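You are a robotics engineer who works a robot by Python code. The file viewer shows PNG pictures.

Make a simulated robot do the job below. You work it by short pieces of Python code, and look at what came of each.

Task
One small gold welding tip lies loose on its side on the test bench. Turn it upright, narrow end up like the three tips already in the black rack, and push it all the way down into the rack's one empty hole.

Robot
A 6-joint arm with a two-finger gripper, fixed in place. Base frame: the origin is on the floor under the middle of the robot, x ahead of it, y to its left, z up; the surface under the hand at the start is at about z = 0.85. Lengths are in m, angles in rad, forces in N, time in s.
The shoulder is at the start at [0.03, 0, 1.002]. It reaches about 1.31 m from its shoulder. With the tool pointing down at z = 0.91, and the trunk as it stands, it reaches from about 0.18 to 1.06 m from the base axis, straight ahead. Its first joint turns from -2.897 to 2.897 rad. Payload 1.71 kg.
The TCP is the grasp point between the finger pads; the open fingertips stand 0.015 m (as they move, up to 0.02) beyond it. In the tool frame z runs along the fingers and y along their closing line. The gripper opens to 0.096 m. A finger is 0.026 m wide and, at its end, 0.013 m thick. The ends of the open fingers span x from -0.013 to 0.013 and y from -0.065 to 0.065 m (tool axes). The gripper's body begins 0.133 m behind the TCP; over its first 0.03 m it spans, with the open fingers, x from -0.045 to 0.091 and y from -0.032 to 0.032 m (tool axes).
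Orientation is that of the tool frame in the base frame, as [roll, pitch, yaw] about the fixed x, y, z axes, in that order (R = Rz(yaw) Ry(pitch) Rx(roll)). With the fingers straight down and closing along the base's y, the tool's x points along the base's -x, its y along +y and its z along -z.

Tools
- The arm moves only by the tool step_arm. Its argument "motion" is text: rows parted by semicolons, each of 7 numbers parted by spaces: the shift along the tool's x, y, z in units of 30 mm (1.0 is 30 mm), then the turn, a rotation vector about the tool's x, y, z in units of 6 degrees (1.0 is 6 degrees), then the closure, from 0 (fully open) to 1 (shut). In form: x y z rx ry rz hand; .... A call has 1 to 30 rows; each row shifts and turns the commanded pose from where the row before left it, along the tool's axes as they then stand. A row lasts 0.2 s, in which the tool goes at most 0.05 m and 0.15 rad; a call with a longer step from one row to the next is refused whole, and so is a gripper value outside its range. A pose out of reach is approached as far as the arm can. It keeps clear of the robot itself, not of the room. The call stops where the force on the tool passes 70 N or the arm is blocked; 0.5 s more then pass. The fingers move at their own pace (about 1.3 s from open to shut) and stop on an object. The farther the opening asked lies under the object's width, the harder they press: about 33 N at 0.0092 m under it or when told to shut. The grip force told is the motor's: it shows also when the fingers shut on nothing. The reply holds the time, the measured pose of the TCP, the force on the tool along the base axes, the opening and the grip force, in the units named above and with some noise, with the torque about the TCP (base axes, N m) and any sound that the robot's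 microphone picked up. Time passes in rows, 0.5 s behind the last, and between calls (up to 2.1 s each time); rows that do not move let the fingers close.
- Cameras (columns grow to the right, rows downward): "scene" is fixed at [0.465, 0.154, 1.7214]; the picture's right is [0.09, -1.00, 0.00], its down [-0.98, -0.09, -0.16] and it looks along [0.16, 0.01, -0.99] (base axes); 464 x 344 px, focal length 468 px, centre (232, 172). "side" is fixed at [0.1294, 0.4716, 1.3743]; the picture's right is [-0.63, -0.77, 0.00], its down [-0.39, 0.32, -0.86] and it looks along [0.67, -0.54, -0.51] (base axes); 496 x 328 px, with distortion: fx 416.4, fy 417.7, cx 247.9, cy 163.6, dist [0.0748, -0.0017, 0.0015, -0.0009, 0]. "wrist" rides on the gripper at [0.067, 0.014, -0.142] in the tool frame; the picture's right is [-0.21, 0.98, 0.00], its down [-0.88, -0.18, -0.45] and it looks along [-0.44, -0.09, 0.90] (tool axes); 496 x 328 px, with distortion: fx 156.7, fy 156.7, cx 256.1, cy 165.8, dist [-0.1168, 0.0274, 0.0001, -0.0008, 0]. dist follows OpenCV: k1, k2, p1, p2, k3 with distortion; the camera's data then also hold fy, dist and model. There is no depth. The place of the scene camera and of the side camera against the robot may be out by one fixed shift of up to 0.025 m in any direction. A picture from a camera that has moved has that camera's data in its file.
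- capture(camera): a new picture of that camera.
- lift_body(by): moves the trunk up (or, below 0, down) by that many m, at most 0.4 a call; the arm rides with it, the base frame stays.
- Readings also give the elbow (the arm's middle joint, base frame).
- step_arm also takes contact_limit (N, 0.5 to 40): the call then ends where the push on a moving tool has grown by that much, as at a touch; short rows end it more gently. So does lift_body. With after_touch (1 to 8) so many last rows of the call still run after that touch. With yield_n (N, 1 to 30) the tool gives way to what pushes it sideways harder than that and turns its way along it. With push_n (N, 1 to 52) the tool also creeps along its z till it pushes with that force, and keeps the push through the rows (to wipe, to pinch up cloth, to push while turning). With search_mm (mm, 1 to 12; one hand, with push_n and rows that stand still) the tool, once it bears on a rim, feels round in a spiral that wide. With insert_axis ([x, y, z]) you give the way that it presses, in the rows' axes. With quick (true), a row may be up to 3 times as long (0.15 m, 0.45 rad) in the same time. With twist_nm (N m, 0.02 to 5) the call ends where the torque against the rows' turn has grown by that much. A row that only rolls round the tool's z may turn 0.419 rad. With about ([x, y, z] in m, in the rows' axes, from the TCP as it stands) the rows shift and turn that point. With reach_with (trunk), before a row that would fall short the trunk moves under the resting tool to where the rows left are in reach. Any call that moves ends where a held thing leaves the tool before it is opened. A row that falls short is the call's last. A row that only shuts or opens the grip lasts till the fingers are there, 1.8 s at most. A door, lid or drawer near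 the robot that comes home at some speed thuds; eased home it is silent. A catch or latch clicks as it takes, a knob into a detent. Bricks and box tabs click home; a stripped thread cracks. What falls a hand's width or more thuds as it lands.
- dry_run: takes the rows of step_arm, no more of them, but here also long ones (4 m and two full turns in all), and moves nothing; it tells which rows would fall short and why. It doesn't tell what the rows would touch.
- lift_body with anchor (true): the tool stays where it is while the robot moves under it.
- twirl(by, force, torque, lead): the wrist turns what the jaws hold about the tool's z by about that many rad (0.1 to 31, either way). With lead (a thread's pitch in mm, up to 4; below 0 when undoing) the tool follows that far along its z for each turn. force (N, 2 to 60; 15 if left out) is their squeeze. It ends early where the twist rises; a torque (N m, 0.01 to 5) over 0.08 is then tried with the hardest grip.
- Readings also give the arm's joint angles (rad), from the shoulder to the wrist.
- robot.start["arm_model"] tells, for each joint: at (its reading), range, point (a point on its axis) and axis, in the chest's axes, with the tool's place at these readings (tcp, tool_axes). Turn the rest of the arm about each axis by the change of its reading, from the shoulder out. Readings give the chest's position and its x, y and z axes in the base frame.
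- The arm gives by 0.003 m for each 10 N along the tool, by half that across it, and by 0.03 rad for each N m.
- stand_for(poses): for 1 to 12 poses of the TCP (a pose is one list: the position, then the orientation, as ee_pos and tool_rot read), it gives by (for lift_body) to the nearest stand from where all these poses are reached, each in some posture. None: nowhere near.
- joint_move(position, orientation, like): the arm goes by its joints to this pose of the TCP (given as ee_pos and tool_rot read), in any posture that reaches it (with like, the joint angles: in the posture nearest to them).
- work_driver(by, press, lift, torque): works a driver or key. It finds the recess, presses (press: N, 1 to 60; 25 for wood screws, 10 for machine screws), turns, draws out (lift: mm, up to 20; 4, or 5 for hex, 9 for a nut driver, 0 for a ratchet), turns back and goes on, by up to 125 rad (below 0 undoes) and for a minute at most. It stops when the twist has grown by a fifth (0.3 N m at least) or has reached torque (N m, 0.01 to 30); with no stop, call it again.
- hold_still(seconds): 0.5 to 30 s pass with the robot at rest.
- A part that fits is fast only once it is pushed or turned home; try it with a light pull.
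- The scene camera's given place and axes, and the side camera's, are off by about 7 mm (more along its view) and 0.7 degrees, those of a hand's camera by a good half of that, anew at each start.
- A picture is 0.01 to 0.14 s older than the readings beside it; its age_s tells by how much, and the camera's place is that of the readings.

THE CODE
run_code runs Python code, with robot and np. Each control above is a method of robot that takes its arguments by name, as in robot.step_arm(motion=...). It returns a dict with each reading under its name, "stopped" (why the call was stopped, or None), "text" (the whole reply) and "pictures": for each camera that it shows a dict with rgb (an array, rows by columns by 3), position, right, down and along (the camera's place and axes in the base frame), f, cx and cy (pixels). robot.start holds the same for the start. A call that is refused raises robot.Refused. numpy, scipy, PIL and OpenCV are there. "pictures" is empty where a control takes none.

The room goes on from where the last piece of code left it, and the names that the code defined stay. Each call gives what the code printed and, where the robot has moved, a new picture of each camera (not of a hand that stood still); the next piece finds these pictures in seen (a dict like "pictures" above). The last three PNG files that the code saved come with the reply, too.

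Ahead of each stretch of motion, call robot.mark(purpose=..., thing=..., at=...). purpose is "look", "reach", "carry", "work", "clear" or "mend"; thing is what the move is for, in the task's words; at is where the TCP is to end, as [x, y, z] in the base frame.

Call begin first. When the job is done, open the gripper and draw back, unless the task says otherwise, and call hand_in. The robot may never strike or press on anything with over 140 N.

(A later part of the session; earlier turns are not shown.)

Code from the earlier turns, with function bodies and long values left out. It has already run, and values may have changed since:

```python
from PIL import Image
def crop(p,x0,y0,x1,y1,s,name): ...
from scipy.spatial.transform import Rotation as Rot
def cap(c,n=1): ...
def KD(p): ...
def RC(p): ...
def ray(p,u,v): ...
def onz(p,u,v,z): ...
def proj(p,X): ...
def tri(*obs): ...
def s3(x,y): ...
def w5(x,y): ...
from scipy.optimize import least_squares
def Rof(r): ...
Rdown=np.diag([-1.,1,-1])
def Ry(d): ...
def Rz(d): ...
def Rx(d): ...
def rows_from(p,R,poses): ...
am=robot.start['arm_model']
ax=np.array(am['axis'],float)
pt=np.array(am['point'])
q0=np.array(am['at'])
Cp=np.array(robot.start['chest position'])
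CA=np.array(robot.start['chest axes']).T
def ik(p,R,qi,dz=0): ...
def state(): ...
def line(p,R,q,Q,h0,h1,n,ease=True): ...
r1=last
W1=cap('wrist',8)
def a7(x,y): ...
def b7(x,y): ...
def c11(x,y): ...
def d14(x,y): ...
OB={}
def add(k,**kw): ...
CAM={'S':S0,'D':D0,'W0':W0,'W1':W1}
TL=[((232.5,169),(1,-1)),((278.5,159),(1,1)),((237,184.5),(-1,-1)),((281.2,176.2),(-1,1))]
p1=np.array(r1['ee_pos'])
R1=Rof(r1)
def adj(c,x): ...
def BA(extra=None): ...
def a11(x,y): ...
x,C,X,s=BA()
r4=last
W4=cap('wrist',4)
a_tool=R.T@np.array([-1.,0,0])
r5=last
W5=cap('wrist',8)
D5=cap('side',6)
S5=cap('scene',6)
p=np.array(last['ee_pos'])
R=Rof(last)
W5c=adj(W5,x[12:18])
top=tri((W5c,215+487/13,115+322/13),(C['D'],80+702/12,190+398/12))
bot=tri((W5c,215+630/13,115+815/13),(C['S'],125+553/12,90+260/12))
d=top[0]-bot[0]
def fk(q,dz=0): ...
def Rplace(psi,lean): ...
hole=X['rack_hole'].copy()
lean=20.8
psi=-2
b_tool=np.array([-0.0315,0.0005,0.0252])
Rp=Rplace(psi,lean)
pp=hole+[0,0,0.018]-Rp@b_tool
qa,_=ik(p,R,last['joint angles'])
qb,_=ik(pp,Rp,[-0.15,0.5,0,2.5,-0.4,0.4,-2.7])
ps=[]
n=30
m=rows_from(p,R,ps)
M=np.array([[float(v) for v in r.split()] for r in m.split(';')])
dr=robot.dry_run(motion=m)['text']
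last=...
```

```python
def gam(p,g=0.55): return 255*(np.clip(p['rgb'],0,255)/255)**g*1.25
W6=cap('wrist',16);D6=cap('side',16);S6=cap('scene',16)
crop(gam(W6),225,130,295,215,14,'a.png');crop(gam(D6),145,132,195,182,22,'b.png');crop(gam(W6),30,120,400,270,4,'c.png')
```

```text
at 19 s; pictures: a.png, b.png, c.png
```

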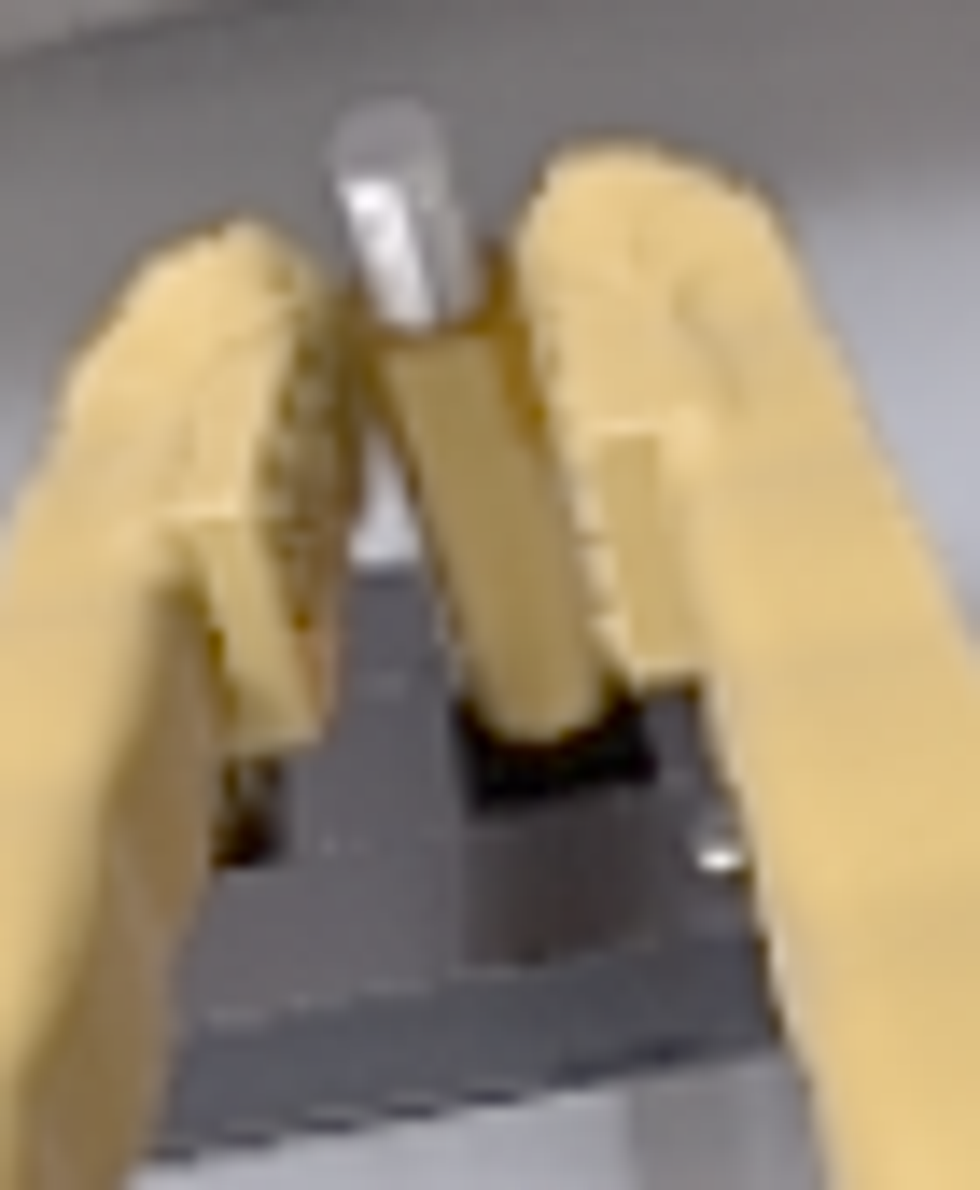

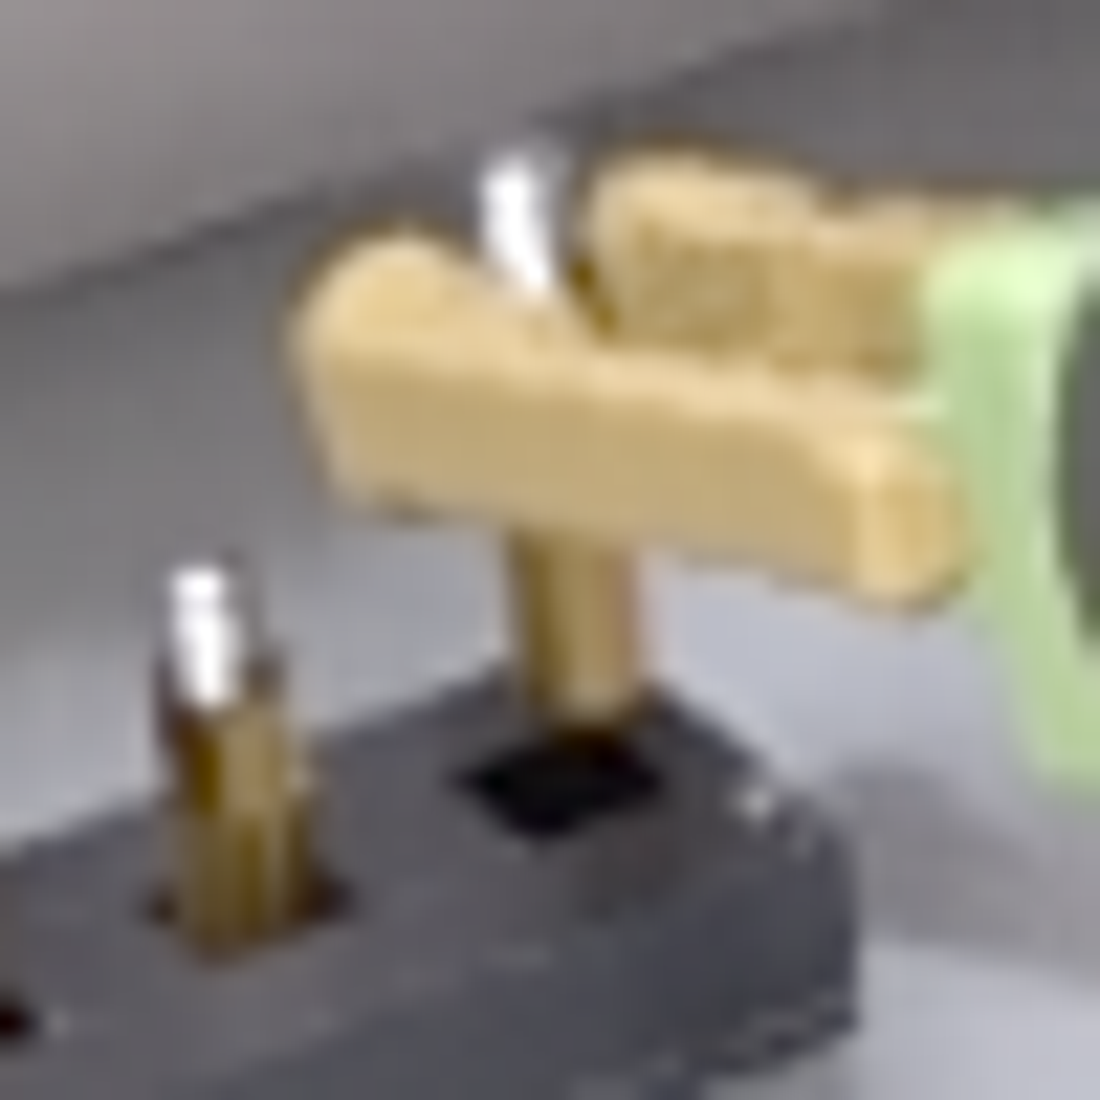

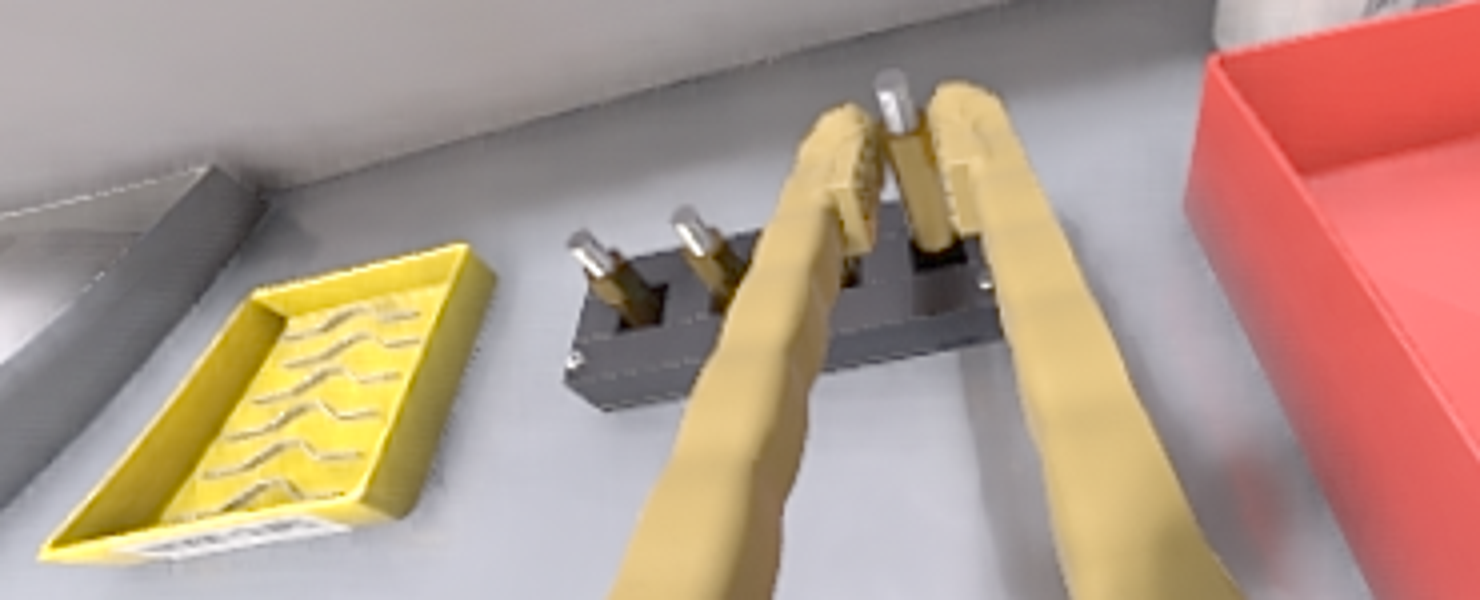

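```python
def a14(x,y): return (225+x/14,130+y/14)
def b22(x,y): return (145+x/22,132+y/22)
def c4(x,y): return (30+x/4,120+y/4)
def s10(x,y): return (200+x/10,15+y/10)
def s12(x,y): return (240+x/12,5+y/12)
CAM['W6']=W6
add('h_nl',W6=a14(474,815),D=b22(535,843),S=s10(750,393))
add('h_nr',W6=a14(662,778),D=b22(672,785),S=s10(848,402))
add('h_fl',W6=a14(448,697),D=b22(448,773),S=s10(757,306))
add('sc_nr',W6=a14(718,848));add('sc_nl',W6=c4(574,358));add('tip1top',W6=c4(581,240));add('rack_nl_bot',W6=c4(605,412))
add('yel_far_right',W6=c4(466,243));add('yel_near_left',W6=c4(41,558));add('red_far_left',W6=c4(1210,56))
add('tip2top',W6=c4(684,217),D=d14(484,192),S=s10(441,222))
add('held_top',W6=a14(387,142),D=b22(522,165),S=s12(534,360))
add('held_bot',W6=a14(538,692),D=b22(585,700),S=s12(503,540))
x,C,X,s=BA()
print(x.round(4))
for k in ['h_nl','h_nr','h_fl','rack_hole','sc_nr','sc_nl','tip1top','tip2top','tip3top','rack_nl_bot','held_top','held_bot','red_far_left']: print(k,X[k].round(4),{c:(proj(C[c],X[k])[0]-uv).round(1).tolist() for c,uv in OB[k].items()})
print((X['h_nr']+X['h_fl'])/2)
p=np.array(last['ee_pos']);R=Rof(last)
d=X['held_top']-X['held_bot'];print(np.linalg.norm(d),np.degrees(d/np.linalg.norm(d)),R.T@(X['held_bot']-p),R.T@(X['held_top']-p),p+R@b_tool)
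```

```text
[ 0.0057  0.0042  0.0044  0.0097  0.0009 -0.0175  0.0098  0.0027  0.0024
 -0.0086  0.002  -0.0051  0.0002  0.0017  0.0006 -0.0062 -0.0087 -0.002
 -0.0005 -0.0004 -0.0049  0.     -0.0001 -0.0002  0.0007  0.0003 -0.0021
  0.      0.0001  0.     -0.0013 -0.0005 -0.001  -0.      0.      0.
 -0.0003  0.0003 -0.0001  0.0001  0.0001  0.0002 -0.0002 -0.0005  0.0076]
h_nl [0.8353 0.1027 0.8816] {'W6': [-0.2, 0.2], 'D': [-0.0, -0.0], 'S': [0.5, -0.1]}
h_nr [0.8357 0.0852 0.8811] {'W6': [-0.1, -0.0], 'D': [0.6, 0.1], 'S': [-0.1, -0.2]}
h_fl [0.851  0.1035 0.8814] {'W6': [-0.2, -0.8], 'D': [0.0, 0.4], 'S': [0.2, 0.8]}
rack_hole [0.8444 0.0941 0.8803] {'S': [0.1, 0.0], 'D': [0.1, 0.2], 'W0': [0.2, 0.2]}
sc_nr [0.8258 0.0813 0.8835] {'S': [-0.0, -0.0], 'D': [0.3, 0.0], 'W1': [0.2, -0.2], 'W0': [0.9, -0.1], 'W6': [0.1, -0.2]}
sc_nl [0.8266 0.2203 0.8825] {'S': [-0.2, -0.4], 'D': [0.3, -0.2], 'W1': [0.3, 0.1], 'W6': [0.1, 0.3]}
tip1top [0.8455 0.1996 0.9183] {'S': [-0.1, -0.0], 'D': [-0.1, 0.0], 'W0': [-0.1, -0.4], 'W1': [0.1, 0.9], 'W6': [0.2, 0.1]}
tip2top [0.8447 0.1644 0.9191] {'W6': [0.2, 0.3], 'D': [-0.4, -0.7], 'S': [-0.0, 0.0]}
tip3top [0.8453 0.1294 0.9172] {'S': [0.0, 0.0], 'D': [-0.0, 0.1], 'W0': [0.0, 0.1]}
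rack_nl_bot [0.82   0.2241 0.8554] {'W1': [0.1, -0.1], 'W0': [0.3, -0.2], 'S': [0.4, -0.0], 'D': [0.1, 0.1], 'W6': [-0.1, -0.2]}
held_top [0.8395 0.0942 0.9549] {'W6': [-0.0, 0.3], 'D': [-0.1, -0.6], 'S': [0.1, -0.1]}
held_bot [0.8391 0.0937 0.8931] {'W6': [0.3, -0.2], 'D': [-0.1, -0.0], 'S': [-0.8, 0.2]}
red_far_left [0.8578 0.0039 0.9242] {'S': [0.5, -0.0], 'D': [-0.5, -0.9], 'W1': [-0.0, 0.2], 'W6': [-0.1, 0.8]}
[0.84335458 0.094323   0.88126308]
0.061806465399253635 [ 0.32036938  0.50960868 57.29261743] [-0.03610513 -0.00054453  0.02246499] [ 0.02181674 -0.00065466  0.00089917] [0.84329012 0.09252004 0.8964251 ]
at 19 s; pictures: none, as the robot has not moved
```

```python
def BA2():
    keys=list(OB);ws=[k for k in CAM if k[0]=='W']
    X0=np.array([tri(*[(CAM[c],*uv) for c,uv in OB[k].items()])[0] for k in keys])
    n0=21+6*len(ws)
    def cams(x):
        C={'S':adj(CAM['S'],x[0:6]),'D':adj(CAM['D'],x[6:12])}
        for i,w in enumerate(ws): C[w]=adj(CAM[w],x[12:18]+x[21+6*i:27+6*i])
        return C
    sg=np.concatenate([[.003]*3+[.01]*3 if int(w[1:])>=6 else [.001]*3+[.003]*3 for w in ws])
    def f(x):
        C=cams(x);X=x[n0:].reshape(-1,3);r=[]
        for c in C:
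            ii=[i for i,k in enumerate(keys) if c in OB[k]]
            r+=list(((proj(C[c],X[ii])-np.array([OB[keys[i]][c] for i in ii]))/0.5).ravel())
        for uv,(sx,sy) in TL: r+=list((proj(adj(W1,x[12:18]),p1+R1@(np.array([0.009*sx,0.021*sy,-0.015])+x[18:21]*[sx,sy,1]))[0]-uv)/0.6)
        r+=list(x[:21]/np.array([.015]*3+[.012]*3+[.015]*3+[.012]*3+[.003]*3+[.006]*3+[.002,.001,.003]))
        r+=list(x[21:n0]/sg)
        return np.array(r)
    s=least_squares(f,np.r_[np.zeros(n0),X0.ravel()],loss='soft_l1',x_scale=0.01)
    return s.x[:n0],cams(s.x),dict(zip(keys,s.x[n0:].reshape(-1,3))),s
x,C,X,s=BA2();print(x.round(4))
for k in ['h_nl','h_nr','h_fl','rack_hole','sc_nr','tip1top','tip2top','tip3top','rack_nl_bot','held_top','held_bot']: print(k,X[k].round(4),{c:(proj(C[c],X[k])[0]-uv).round(1).tolist() for c,uv in OB[k].items()})
from PIL import ImageDraw
def overlay(img,cam,box,s,curves,name):
    x0,y0,x1,y1=box
    im=Image.fromarray(np.clip(img,0,255).astype(np.uint8)[y0:y1,x0:x1]).resize(((x1-x0)*s,(y1-y0)*s),Image.BICUBIC)
    dr=ImageDraw.Draw(im)
    for P_,col in curves:
        uv=(proj(cam,np.array(P_))-[x0,y0])*s;dr.line([tuple(a) for a in uv],fill=col,width=1)
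    im.save(name)
def circ(c,r): return [np.array(c)+[r*np.cos(t),r*np.sin(t),0] for t in np.linspace(0,2*np.pi,40)]
def sq(c,h): return [np.array(c)+[a*h,b*h,0] for a,b in [(1,1),(1,-1),(-1,-1),(-1,1),(1,1)]]
H=(X['h_nl']+X['h_nr'])/2+[0.0083,0,0];B=X['held_bot'];T=X['held_top'];print(H,B,T)
cv=[(sq(H,0.0083),'red'),(sq(H+[0,0.035,0],0.0083),'red'),(circ(B,0.0068),'cyan'),(circ(B+(T-B)*0.25,0.0068),'cyan'),(circ(T,0.0039),'cyan'),([H,H+[0,0,0.075]],'lime')]
overlay(gam(W6),C['W6'],(225,130,295,200),15,cv,'a.png');overlay(gam(D6),C['D'],(145,132,195,182),20,cv,'b.png');overlay(gam(S6),C['S'],(255,25,300,70),22,cv,'c.png')
```

```text
[ 0.0075  0.0035  0.0049  0.0071 -0.0019 -0.0149  0.0091  0.0008  0.0017
 -0.0133  0.004  -0.0047  0.0003  0.0008  0.0004 -0.0025 -0.0094 -0.0008
 -0.0004  0.     -0.0021  0.     -0.0002 -0.0003  0.0009 -0.0003 -0.0014
  0.0001  0.0003  0.     -0.0014 -0.001  -0.0001  0.      0.0001  0.0001
 -0.0005  0.0009 -0.0002  0.0021  0.0039  0.0022 -0.0034 -0.0059  0.0131]
h_nl [0.8338 0.1025 0.8794] {'W6': [-0.2, 0.2], 'D': [-0.0, 0.0], 'S': [0.5, -0.1]}
h_nr [0.8341 0.0851 0.8789] {'W6': [-0.1, -0.1], 'D': [0.6, 0.1], 'S': [-0.1, -0.1]}
h_fl [0.8496 0.1033 0.8791] {'W6': [-0.2, -0.9], 'D': [0.0, 0.5], 'S': [0.2, 0.8]}
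rack_hole [0.8429 0.094  0.8782] {'S': [0.1, 0.0], 'D': [0.0, 0.2], 'W0': [0.2, 0.2]}
sc_nr [0.8241 0.0812 0.8815] {'S': [-0.1, -0.0], 'D': [0.3, 0.0], 'W1': [0.2, -0.2], 'W0': [0.9, -0.2], 'W6': [0.1, -0.2]}
tip1top [0.8447 0.1993 0.916 ] {'S': [-0.1, -0.1], 'D': [-0.1, 0.1], 'W0': [-0.3, -0.4], 'W1': [0.0, 0.8], 'W6': [0.0, 0.0]}
tip2top [0.8439 0.1641 0.9164] {'W6': [0.1, 0.3], 'D': [-0.4, -0.5], 'S': [0.1, 0.0]}
tip3top [0.844  0.1292 0.9152] {'S': [0.0, 0.0], 'D': [-0.0, 0.0], 'W0': [0.0, 0.1]}
rack_nl_bot [0.819  0.2241 0.8534] {'W1': [0.1, -0.1], 'W0': [0.2, -0.2], 'S': [0.5, -0.1], 'D': [0.1, 0.1], 'W6': [-0.1, -0.0]}
held_top [0.8388 0.0936 0.9515] {'W6': [-0.1, 0.2], 'D': [-0.1, -0.2], 'S': [0.2, -0.1]}
held_bot [0.8376 0.0935 0.8908] {'W6': [0.3, -0.3], 'D': [-0.0, 0.0], 'S': [-0.8, 0.2]}
[0.84225806 0.09380661 0.87915562] [0.83763081 0.09346791 0.89081468] [0.83881992 0.0935627  0.95150692]
at 19 s; pictures: a.png, b.png, c.png
```

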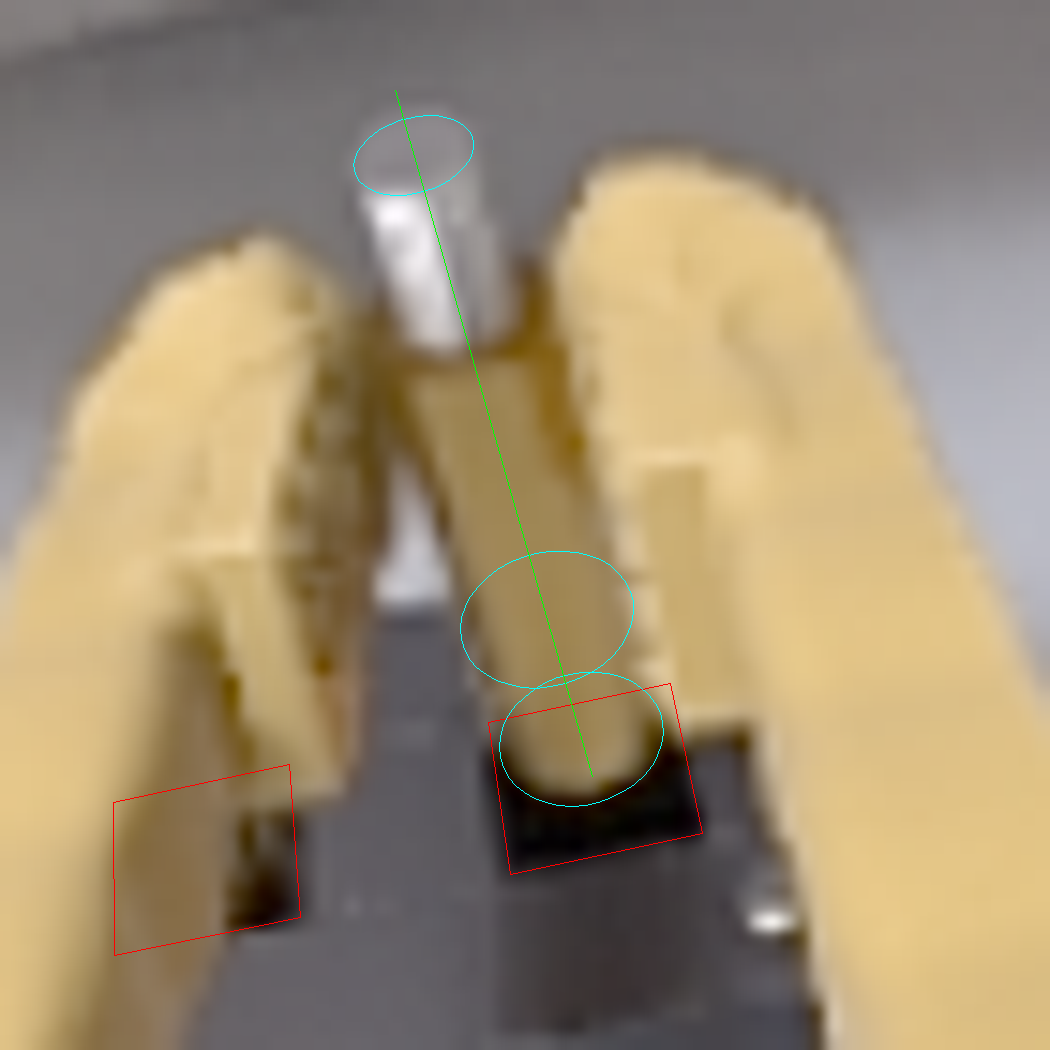

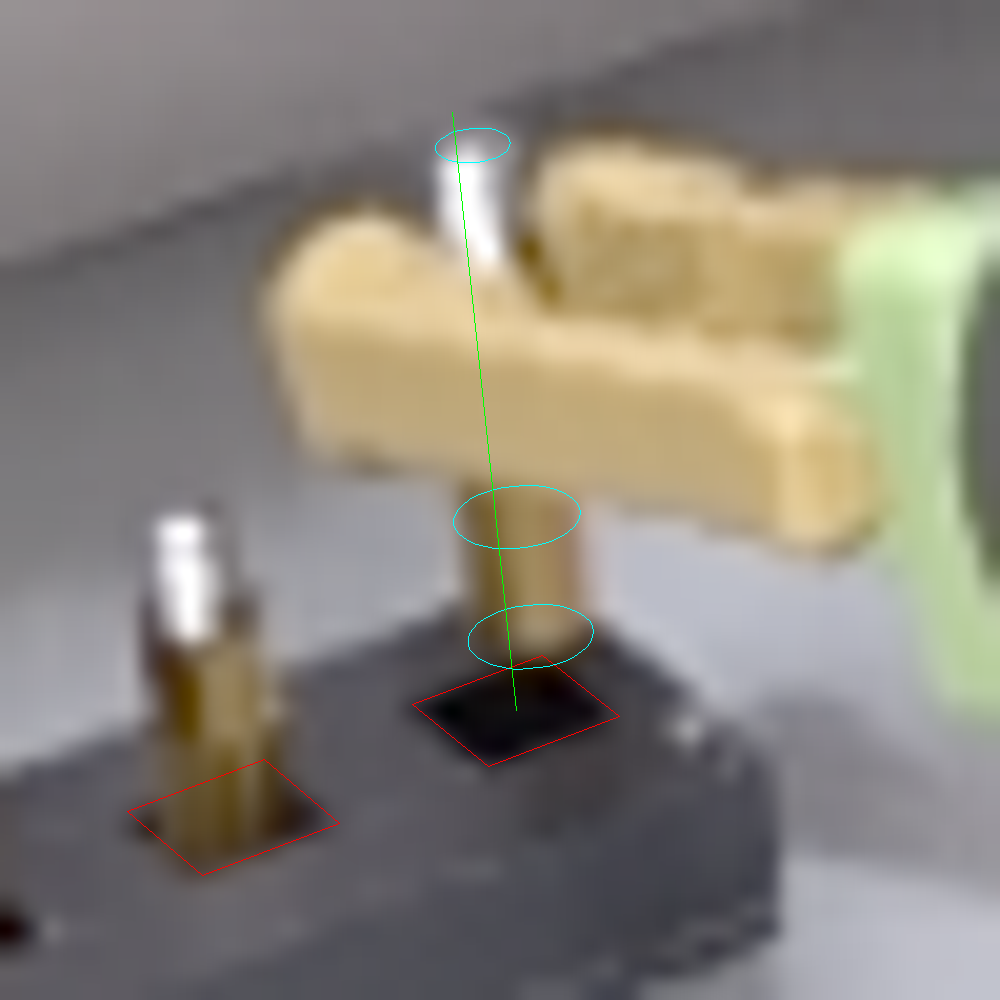

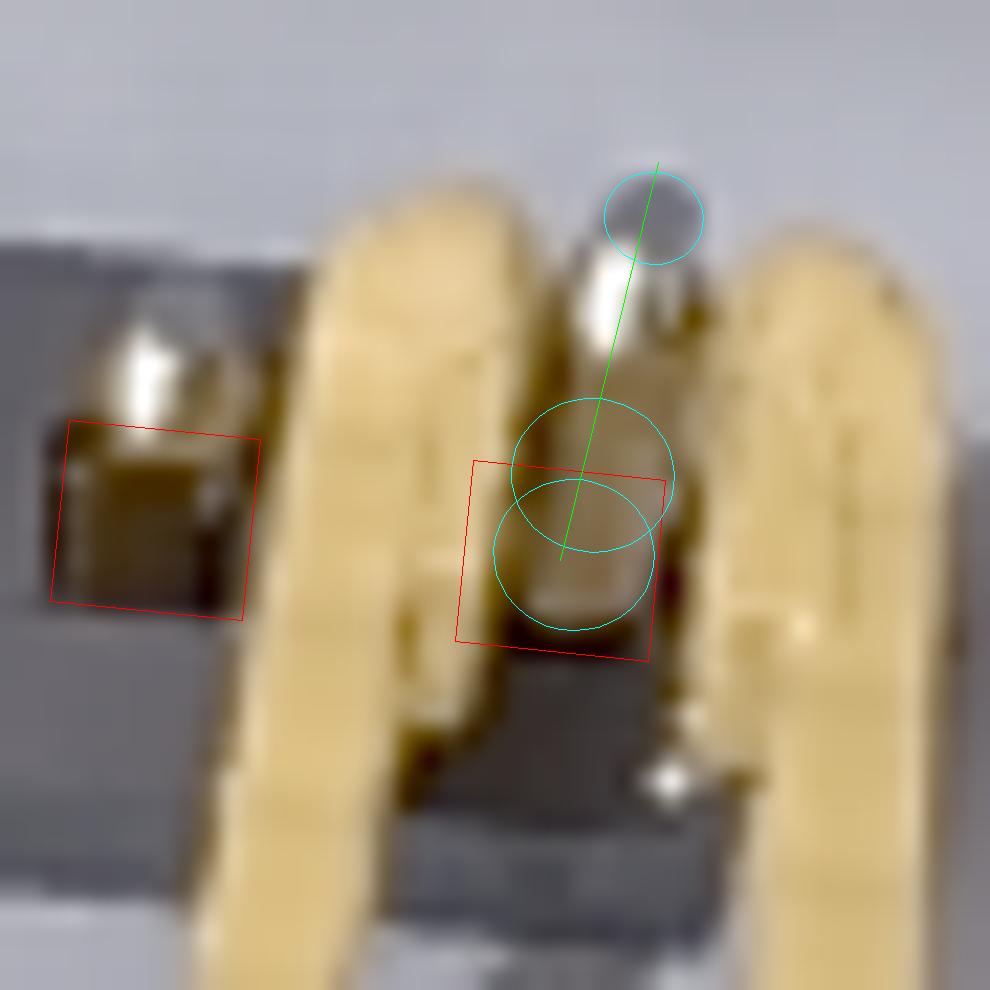

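```python
W4c=adj(W4,x[12:18]+x[33:39])
dist_grasp=np.linalg.norm(X['tipbase']-W4c['position']);print(X['tipbase'],dist_grasp,np.linalg.norm(B-C['W6']['position']))
Bk=C['W6']['position']+RC(C['W6'])@(RC(W4c).T@(X['tipbase']-W4c['position']));print(Bk,proj(W4c,X['tipbase']),a14(538,692))
W5c=adj(W5,x[12:18]+x[27:33])
top=tri((W5c,215+487/13,115+322/13),(C['D'],80+702/12,190+398/12))[0]
print(C['W6']['position']+RC(C['W6'])@(RC(W5c).T@(top-W5c['position'])),T)
o,d=ray(C['W6'],*a14(538,692));print(o+d*dist_grasp)
crop(np.hstack([gam(W5)[125:195,230:285],gam(W6)[125:195,230:285]]),0,0,110,70,13,'a.png')
```

```text
[0.63430825 0.29492584 0.85939721] 0.1922396663511975 0.19287525762149008
[0.839038   0.09369927 0.89274776] [[263.11041567 177.3829999 ]] (263.42857142857144, 179.42857142857144)
[0.83847672 0.09356794 0.95251339] [0.83881992 0.0935627  0.95150692]
[0.83705033 0.09384617 0.89119512]
at 19 s; pictures: a.png
```

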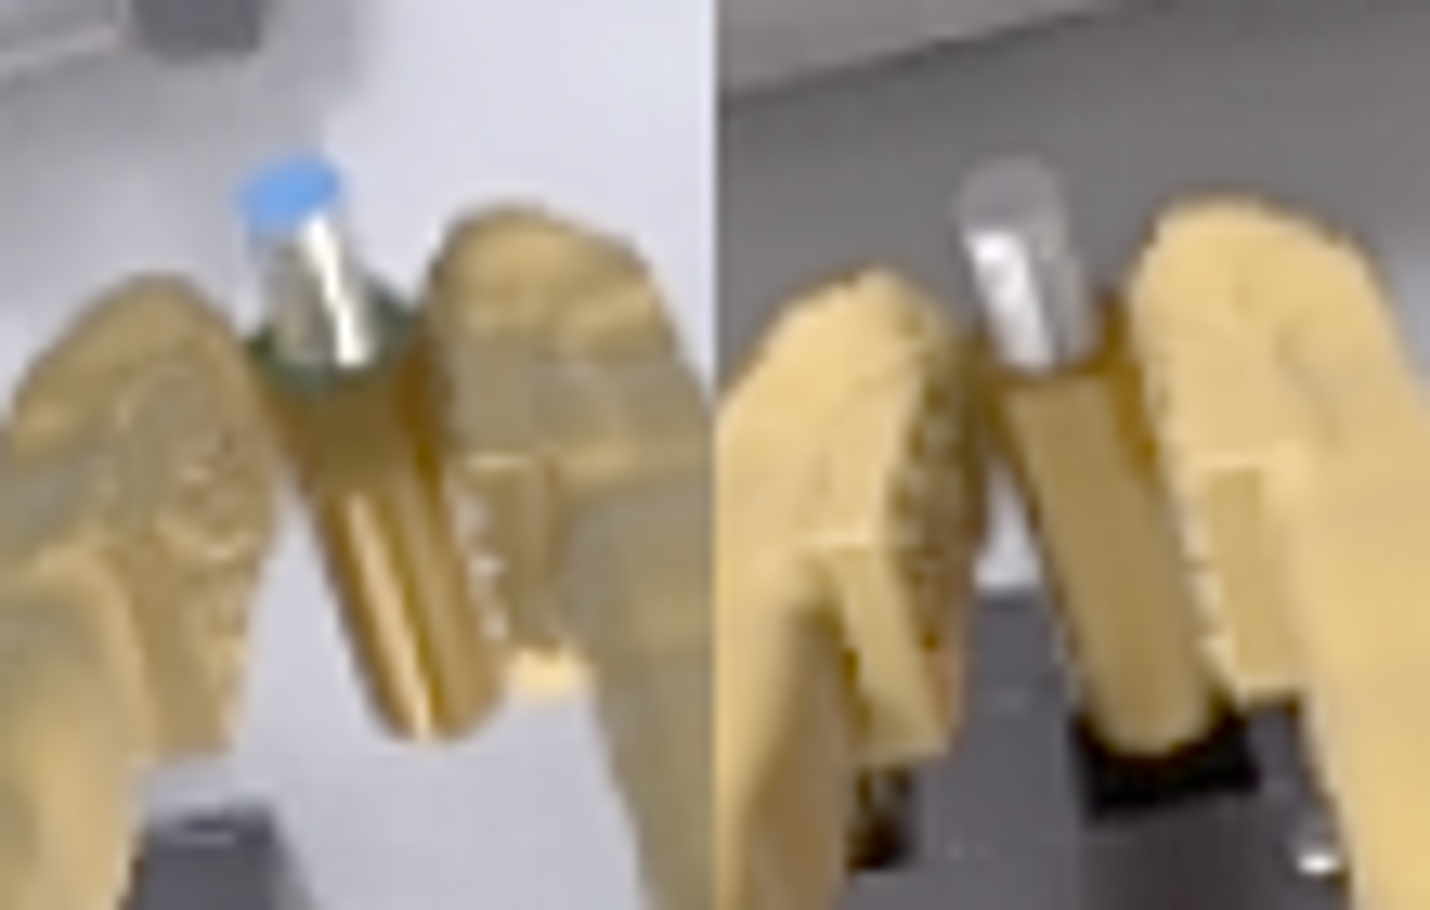

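```python
p=np.array(last['ee_pos']);R=Rof(last)
ps=[];q=p.copy()
for d in [[0.002,0.0002,-0.002],[0.0015,0.0001,-0.003],[0.0006,0,-0.003]]+[[0,0,-0.001]]*8+[[0,0,-0.002]]*7+[[0,0,-0.001]]*11:
    q=q+d;ps.append((q,R,1))
robot.mark(purpose='carry',thing='gold welding tip into the empty hole of the black rack',at=[float(q[0]),float(q[1]),0.899])
last=robot.step_arm(motion=rows_from(p,R,ps),contact_limit=3);print(last['text'])
r7=last
W7=cap('wrist',8);D7=cap('side',12);S7=cap('scene',12)
crop(gam(W7),140,110,320,230,7,'a.png');crop(gam(D7),105,140,200,205,13,'b.png');crop(gam(S7),205,20,305,80,12,'c.png')
```

```text
time: 24.2
ee_pos: [0.8347, 0.0943, 0.9005]
tool_rot: [3.126, -1.208, -0.019]
wrist_force: [0.1, 0.2, 2.0]
torque: [0.05, -0.05, 0.0]
finger_gap: 0.0151
gripper_force: 33.1
joint angles: [-0.182, 0.581, 0.0, 2.719, -0.538, 0.405, -2.573]
elbow: [0.2987, 0.0483, 1.4209]
joints allow a turn about the tool's z of: [5.585, -0.349]
trunk travel left (down, up): [-0.169, 0.221]
chest position: [0.0159, -0.0005, 1.0007]
chest axes: [[0.9999, 0.0, -0.0157], [0.0, 1.0, -0.0001], [0.0157, 0.0001, 0.9999]]
stopped in row 25: the force on the tool changed by as much as was asked; the commanded pose now lies on the row's line, as far along as the tool got
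at 24 s; pictures: scene, wrist, side, a.png, b.png, c.png
```

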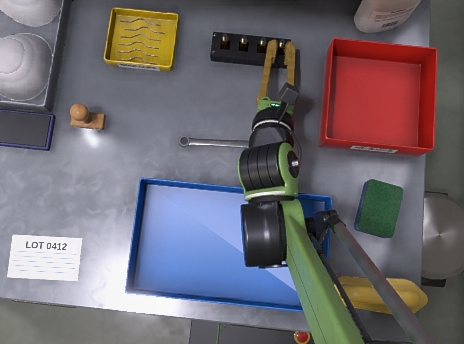

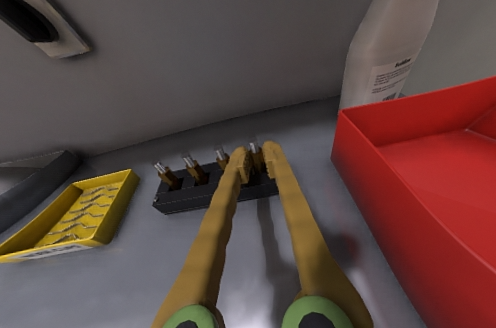

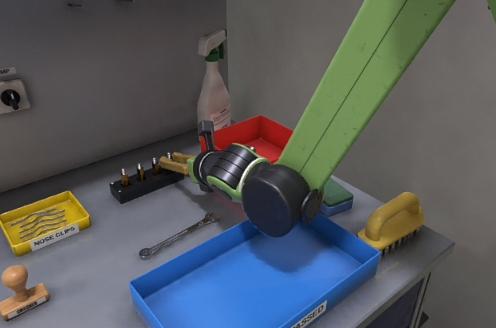

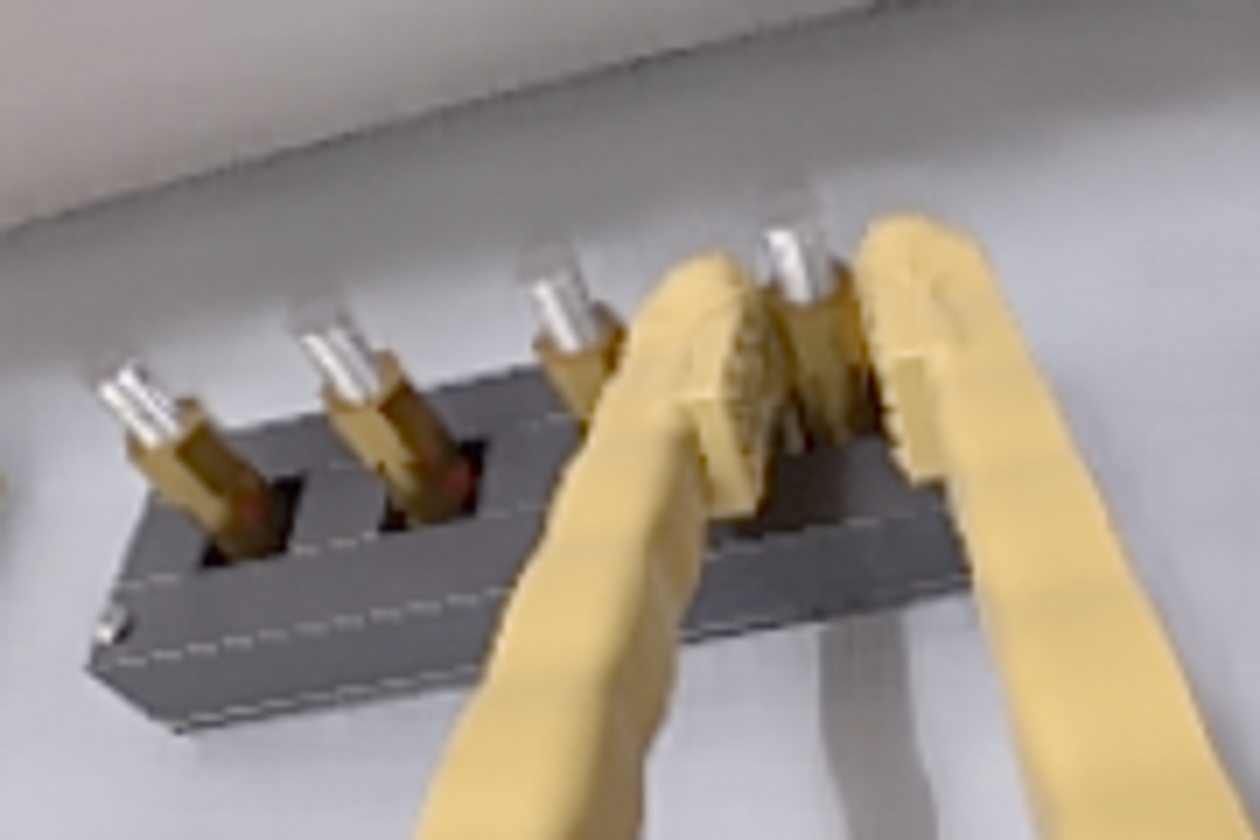

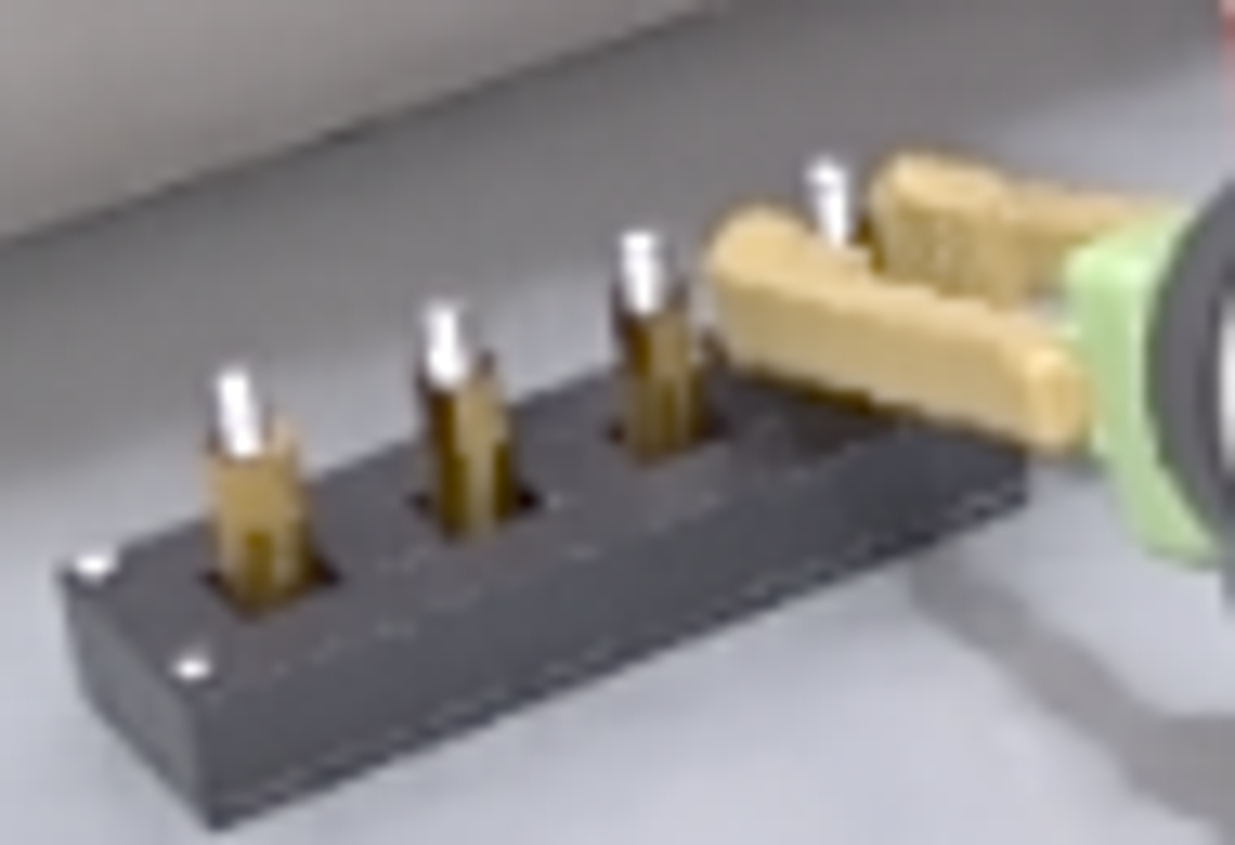

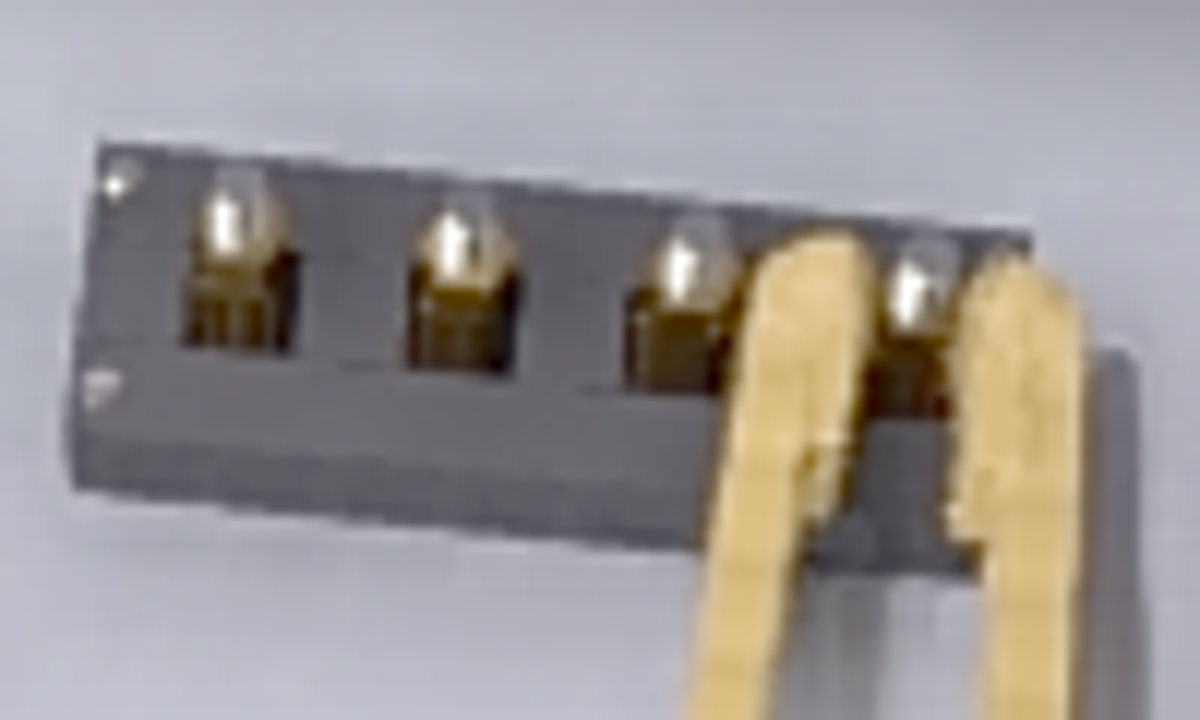

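```python
p=np.array(last['ee_pos']);R=Rof(last)
ps=[(p+[0,0,-0.0005*i],R,1) for i in range(1,7)]
robot.mark(purpose='work',thing='gold welding tip, pushed down in the rack hole',at=(p+[0,0,-0.001]).tolist())
last=robot.step_arm(motion=rows_from(p,R,ps),contact_limit=6);print(last['text'])
W8=cap('wrist',8);D8=cap('side',12)
crop(gam(W8),140,110,320,230,7,'a.png');crop(gam(D8),105,140,200,205,13,'b.png')
```

```text
time: 26.0
ee_pos: [0.8345, 0.0944, 0.9004]
tool_rot: [3.123, -1.213, -0.014]
wrist_force: [-0.1, 0.6, 2.6]
torque: [0.04, 0.01, 0.02]
finger_gap: 0.0151
gripper_force: 33.1
joint angles: [-0.183, 0.583, 0.0, 2.721, -0.541, 0.401, -2.567]
elbow: [0.2987, 0.0483, 1.4209]
joints allow a turn about the tool's z of: [5.585, -0.349]
trunk travel left (down, up): [-0.169, 0.221]
chest position: [0.0159, -0.0005, 1.0006]
chest axes: [[0.9999, 0.0, -0.0156], [0.0, 1.0, -0.0001], [0.0156, 0.0001, 0.9999]]
stopped in row 6: the force on the tool changed by as much as was asked; the commanded pose now lies on the row's line, as far along as the tool got
at 26 s; pictures: scene, wrist, side, a.png, b.png
```

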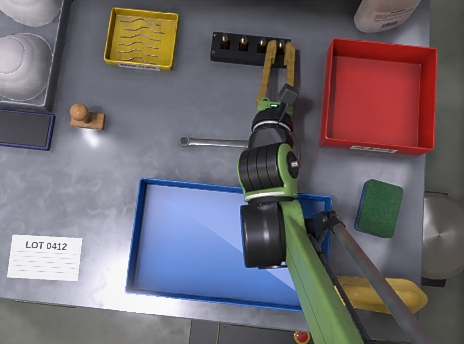

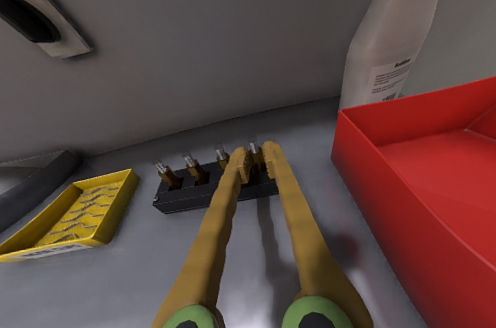

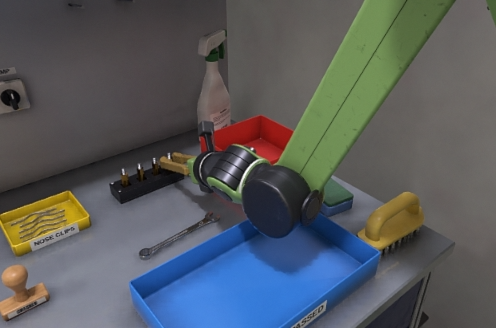

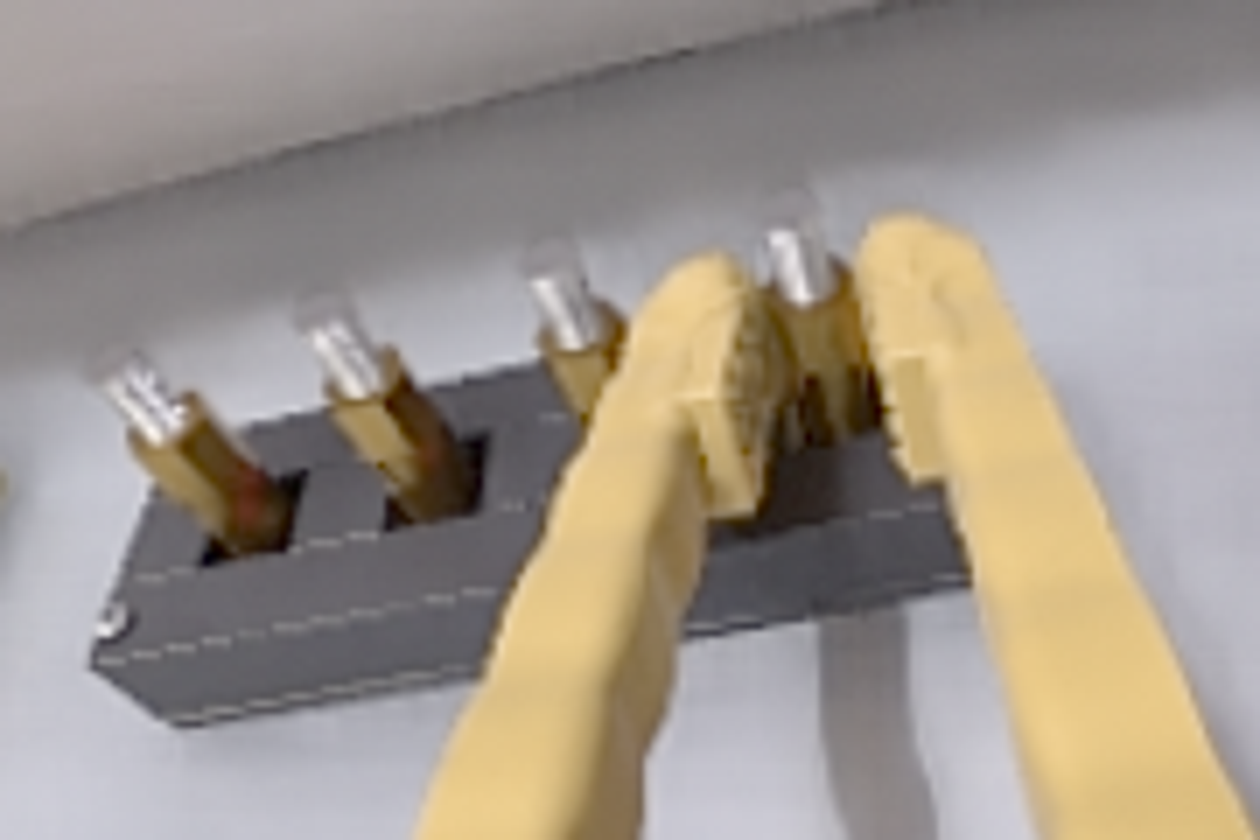

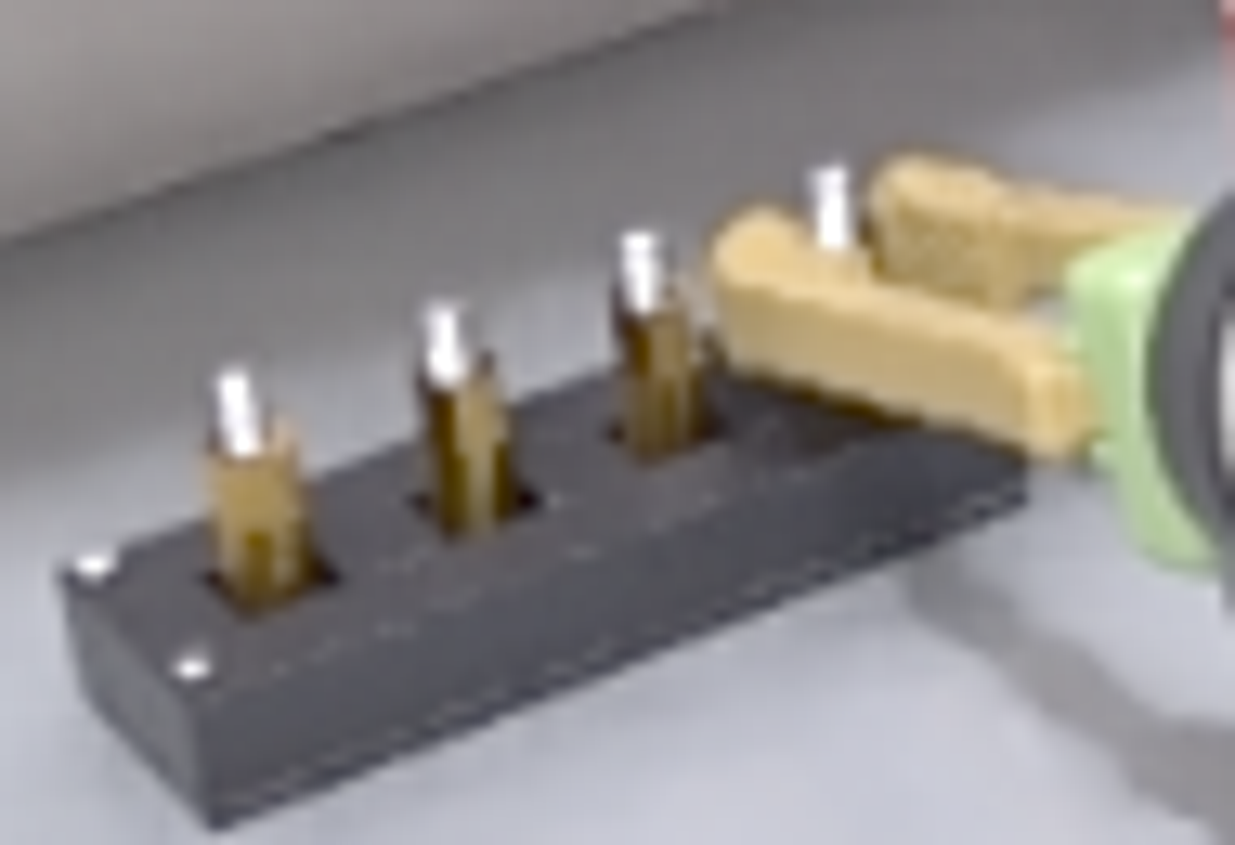

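```python
p=np.array(last['ee_pos']);R=Rof(last)
end=p+np.array([-0.10,0.003,0.11])
robot.mark(purpose='clear',thing='gold welding tip',at=end.tolist())
h=0.80
ps=[(p,R,h),(p,R,h)]+[(p+np.array(d),R,hh) for d,hh in [([-0.003,0.0001,0.002],h),([-0.009,0.0003,0.006],h),([-0.018,0.0006,0.012],h),([-0.031,0.001,0.022],h),([-0.047,0.0016,0.038],h),([-0.064,0.002,0.058],0.6),([-0.08,0.0025,0.08],0.3),([-0.093,0.003,0.099],0),([-0.10,0.003,0.11],0)]]
m=rows_from(p,R,ps);dr=robot.dry_run(motion=m)['text'];print(dr)
if dr.startswith('every row'):
    last=robot.step_arm(motion=m);print(last['text'])
    W9=cap('wrist',8);D9=cap('side',12);S9=cap('scene',12)
    crop(gam(W9),190,140,310,220,10,'a.png');crop(gam(D9),105,140,200,205,13,'b.png');crop(gam(S9),205,20,305,80,12,'c.png')
```

```text
every row is in reach
time: 28.9
ee_pos: [0.7353, 0.0972, 1.009]
tool_rot: [3.132, -1.212, -0.02]
wrist_force: [-0.3, 0.3, -0.1]
torque: [0.02, -0.01, 0.0]
finger_gap: 0.096
gripper_force: 0.0
joint angles: [-0.227, 0.22, 0.0, 2.555, -0.62, 0.426, -2.48]
elbow: [0.1368, 0.0223, 1.487]
joints allow a turn about the tool's z of: [5.411, -0.524]
trunk travel left (down, up): [-0.169, 0.221]
chest position: [0.016, -0.0005, 1.0006]
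chest axes: [[0.9999, 0.0, -0.0158], [0.0, 1.0, -0.0001], [0.0158, 0.0001, 0.9999]]
at 29 s; pictures: scene, wrist, side, a.png, b.png, c.png
```

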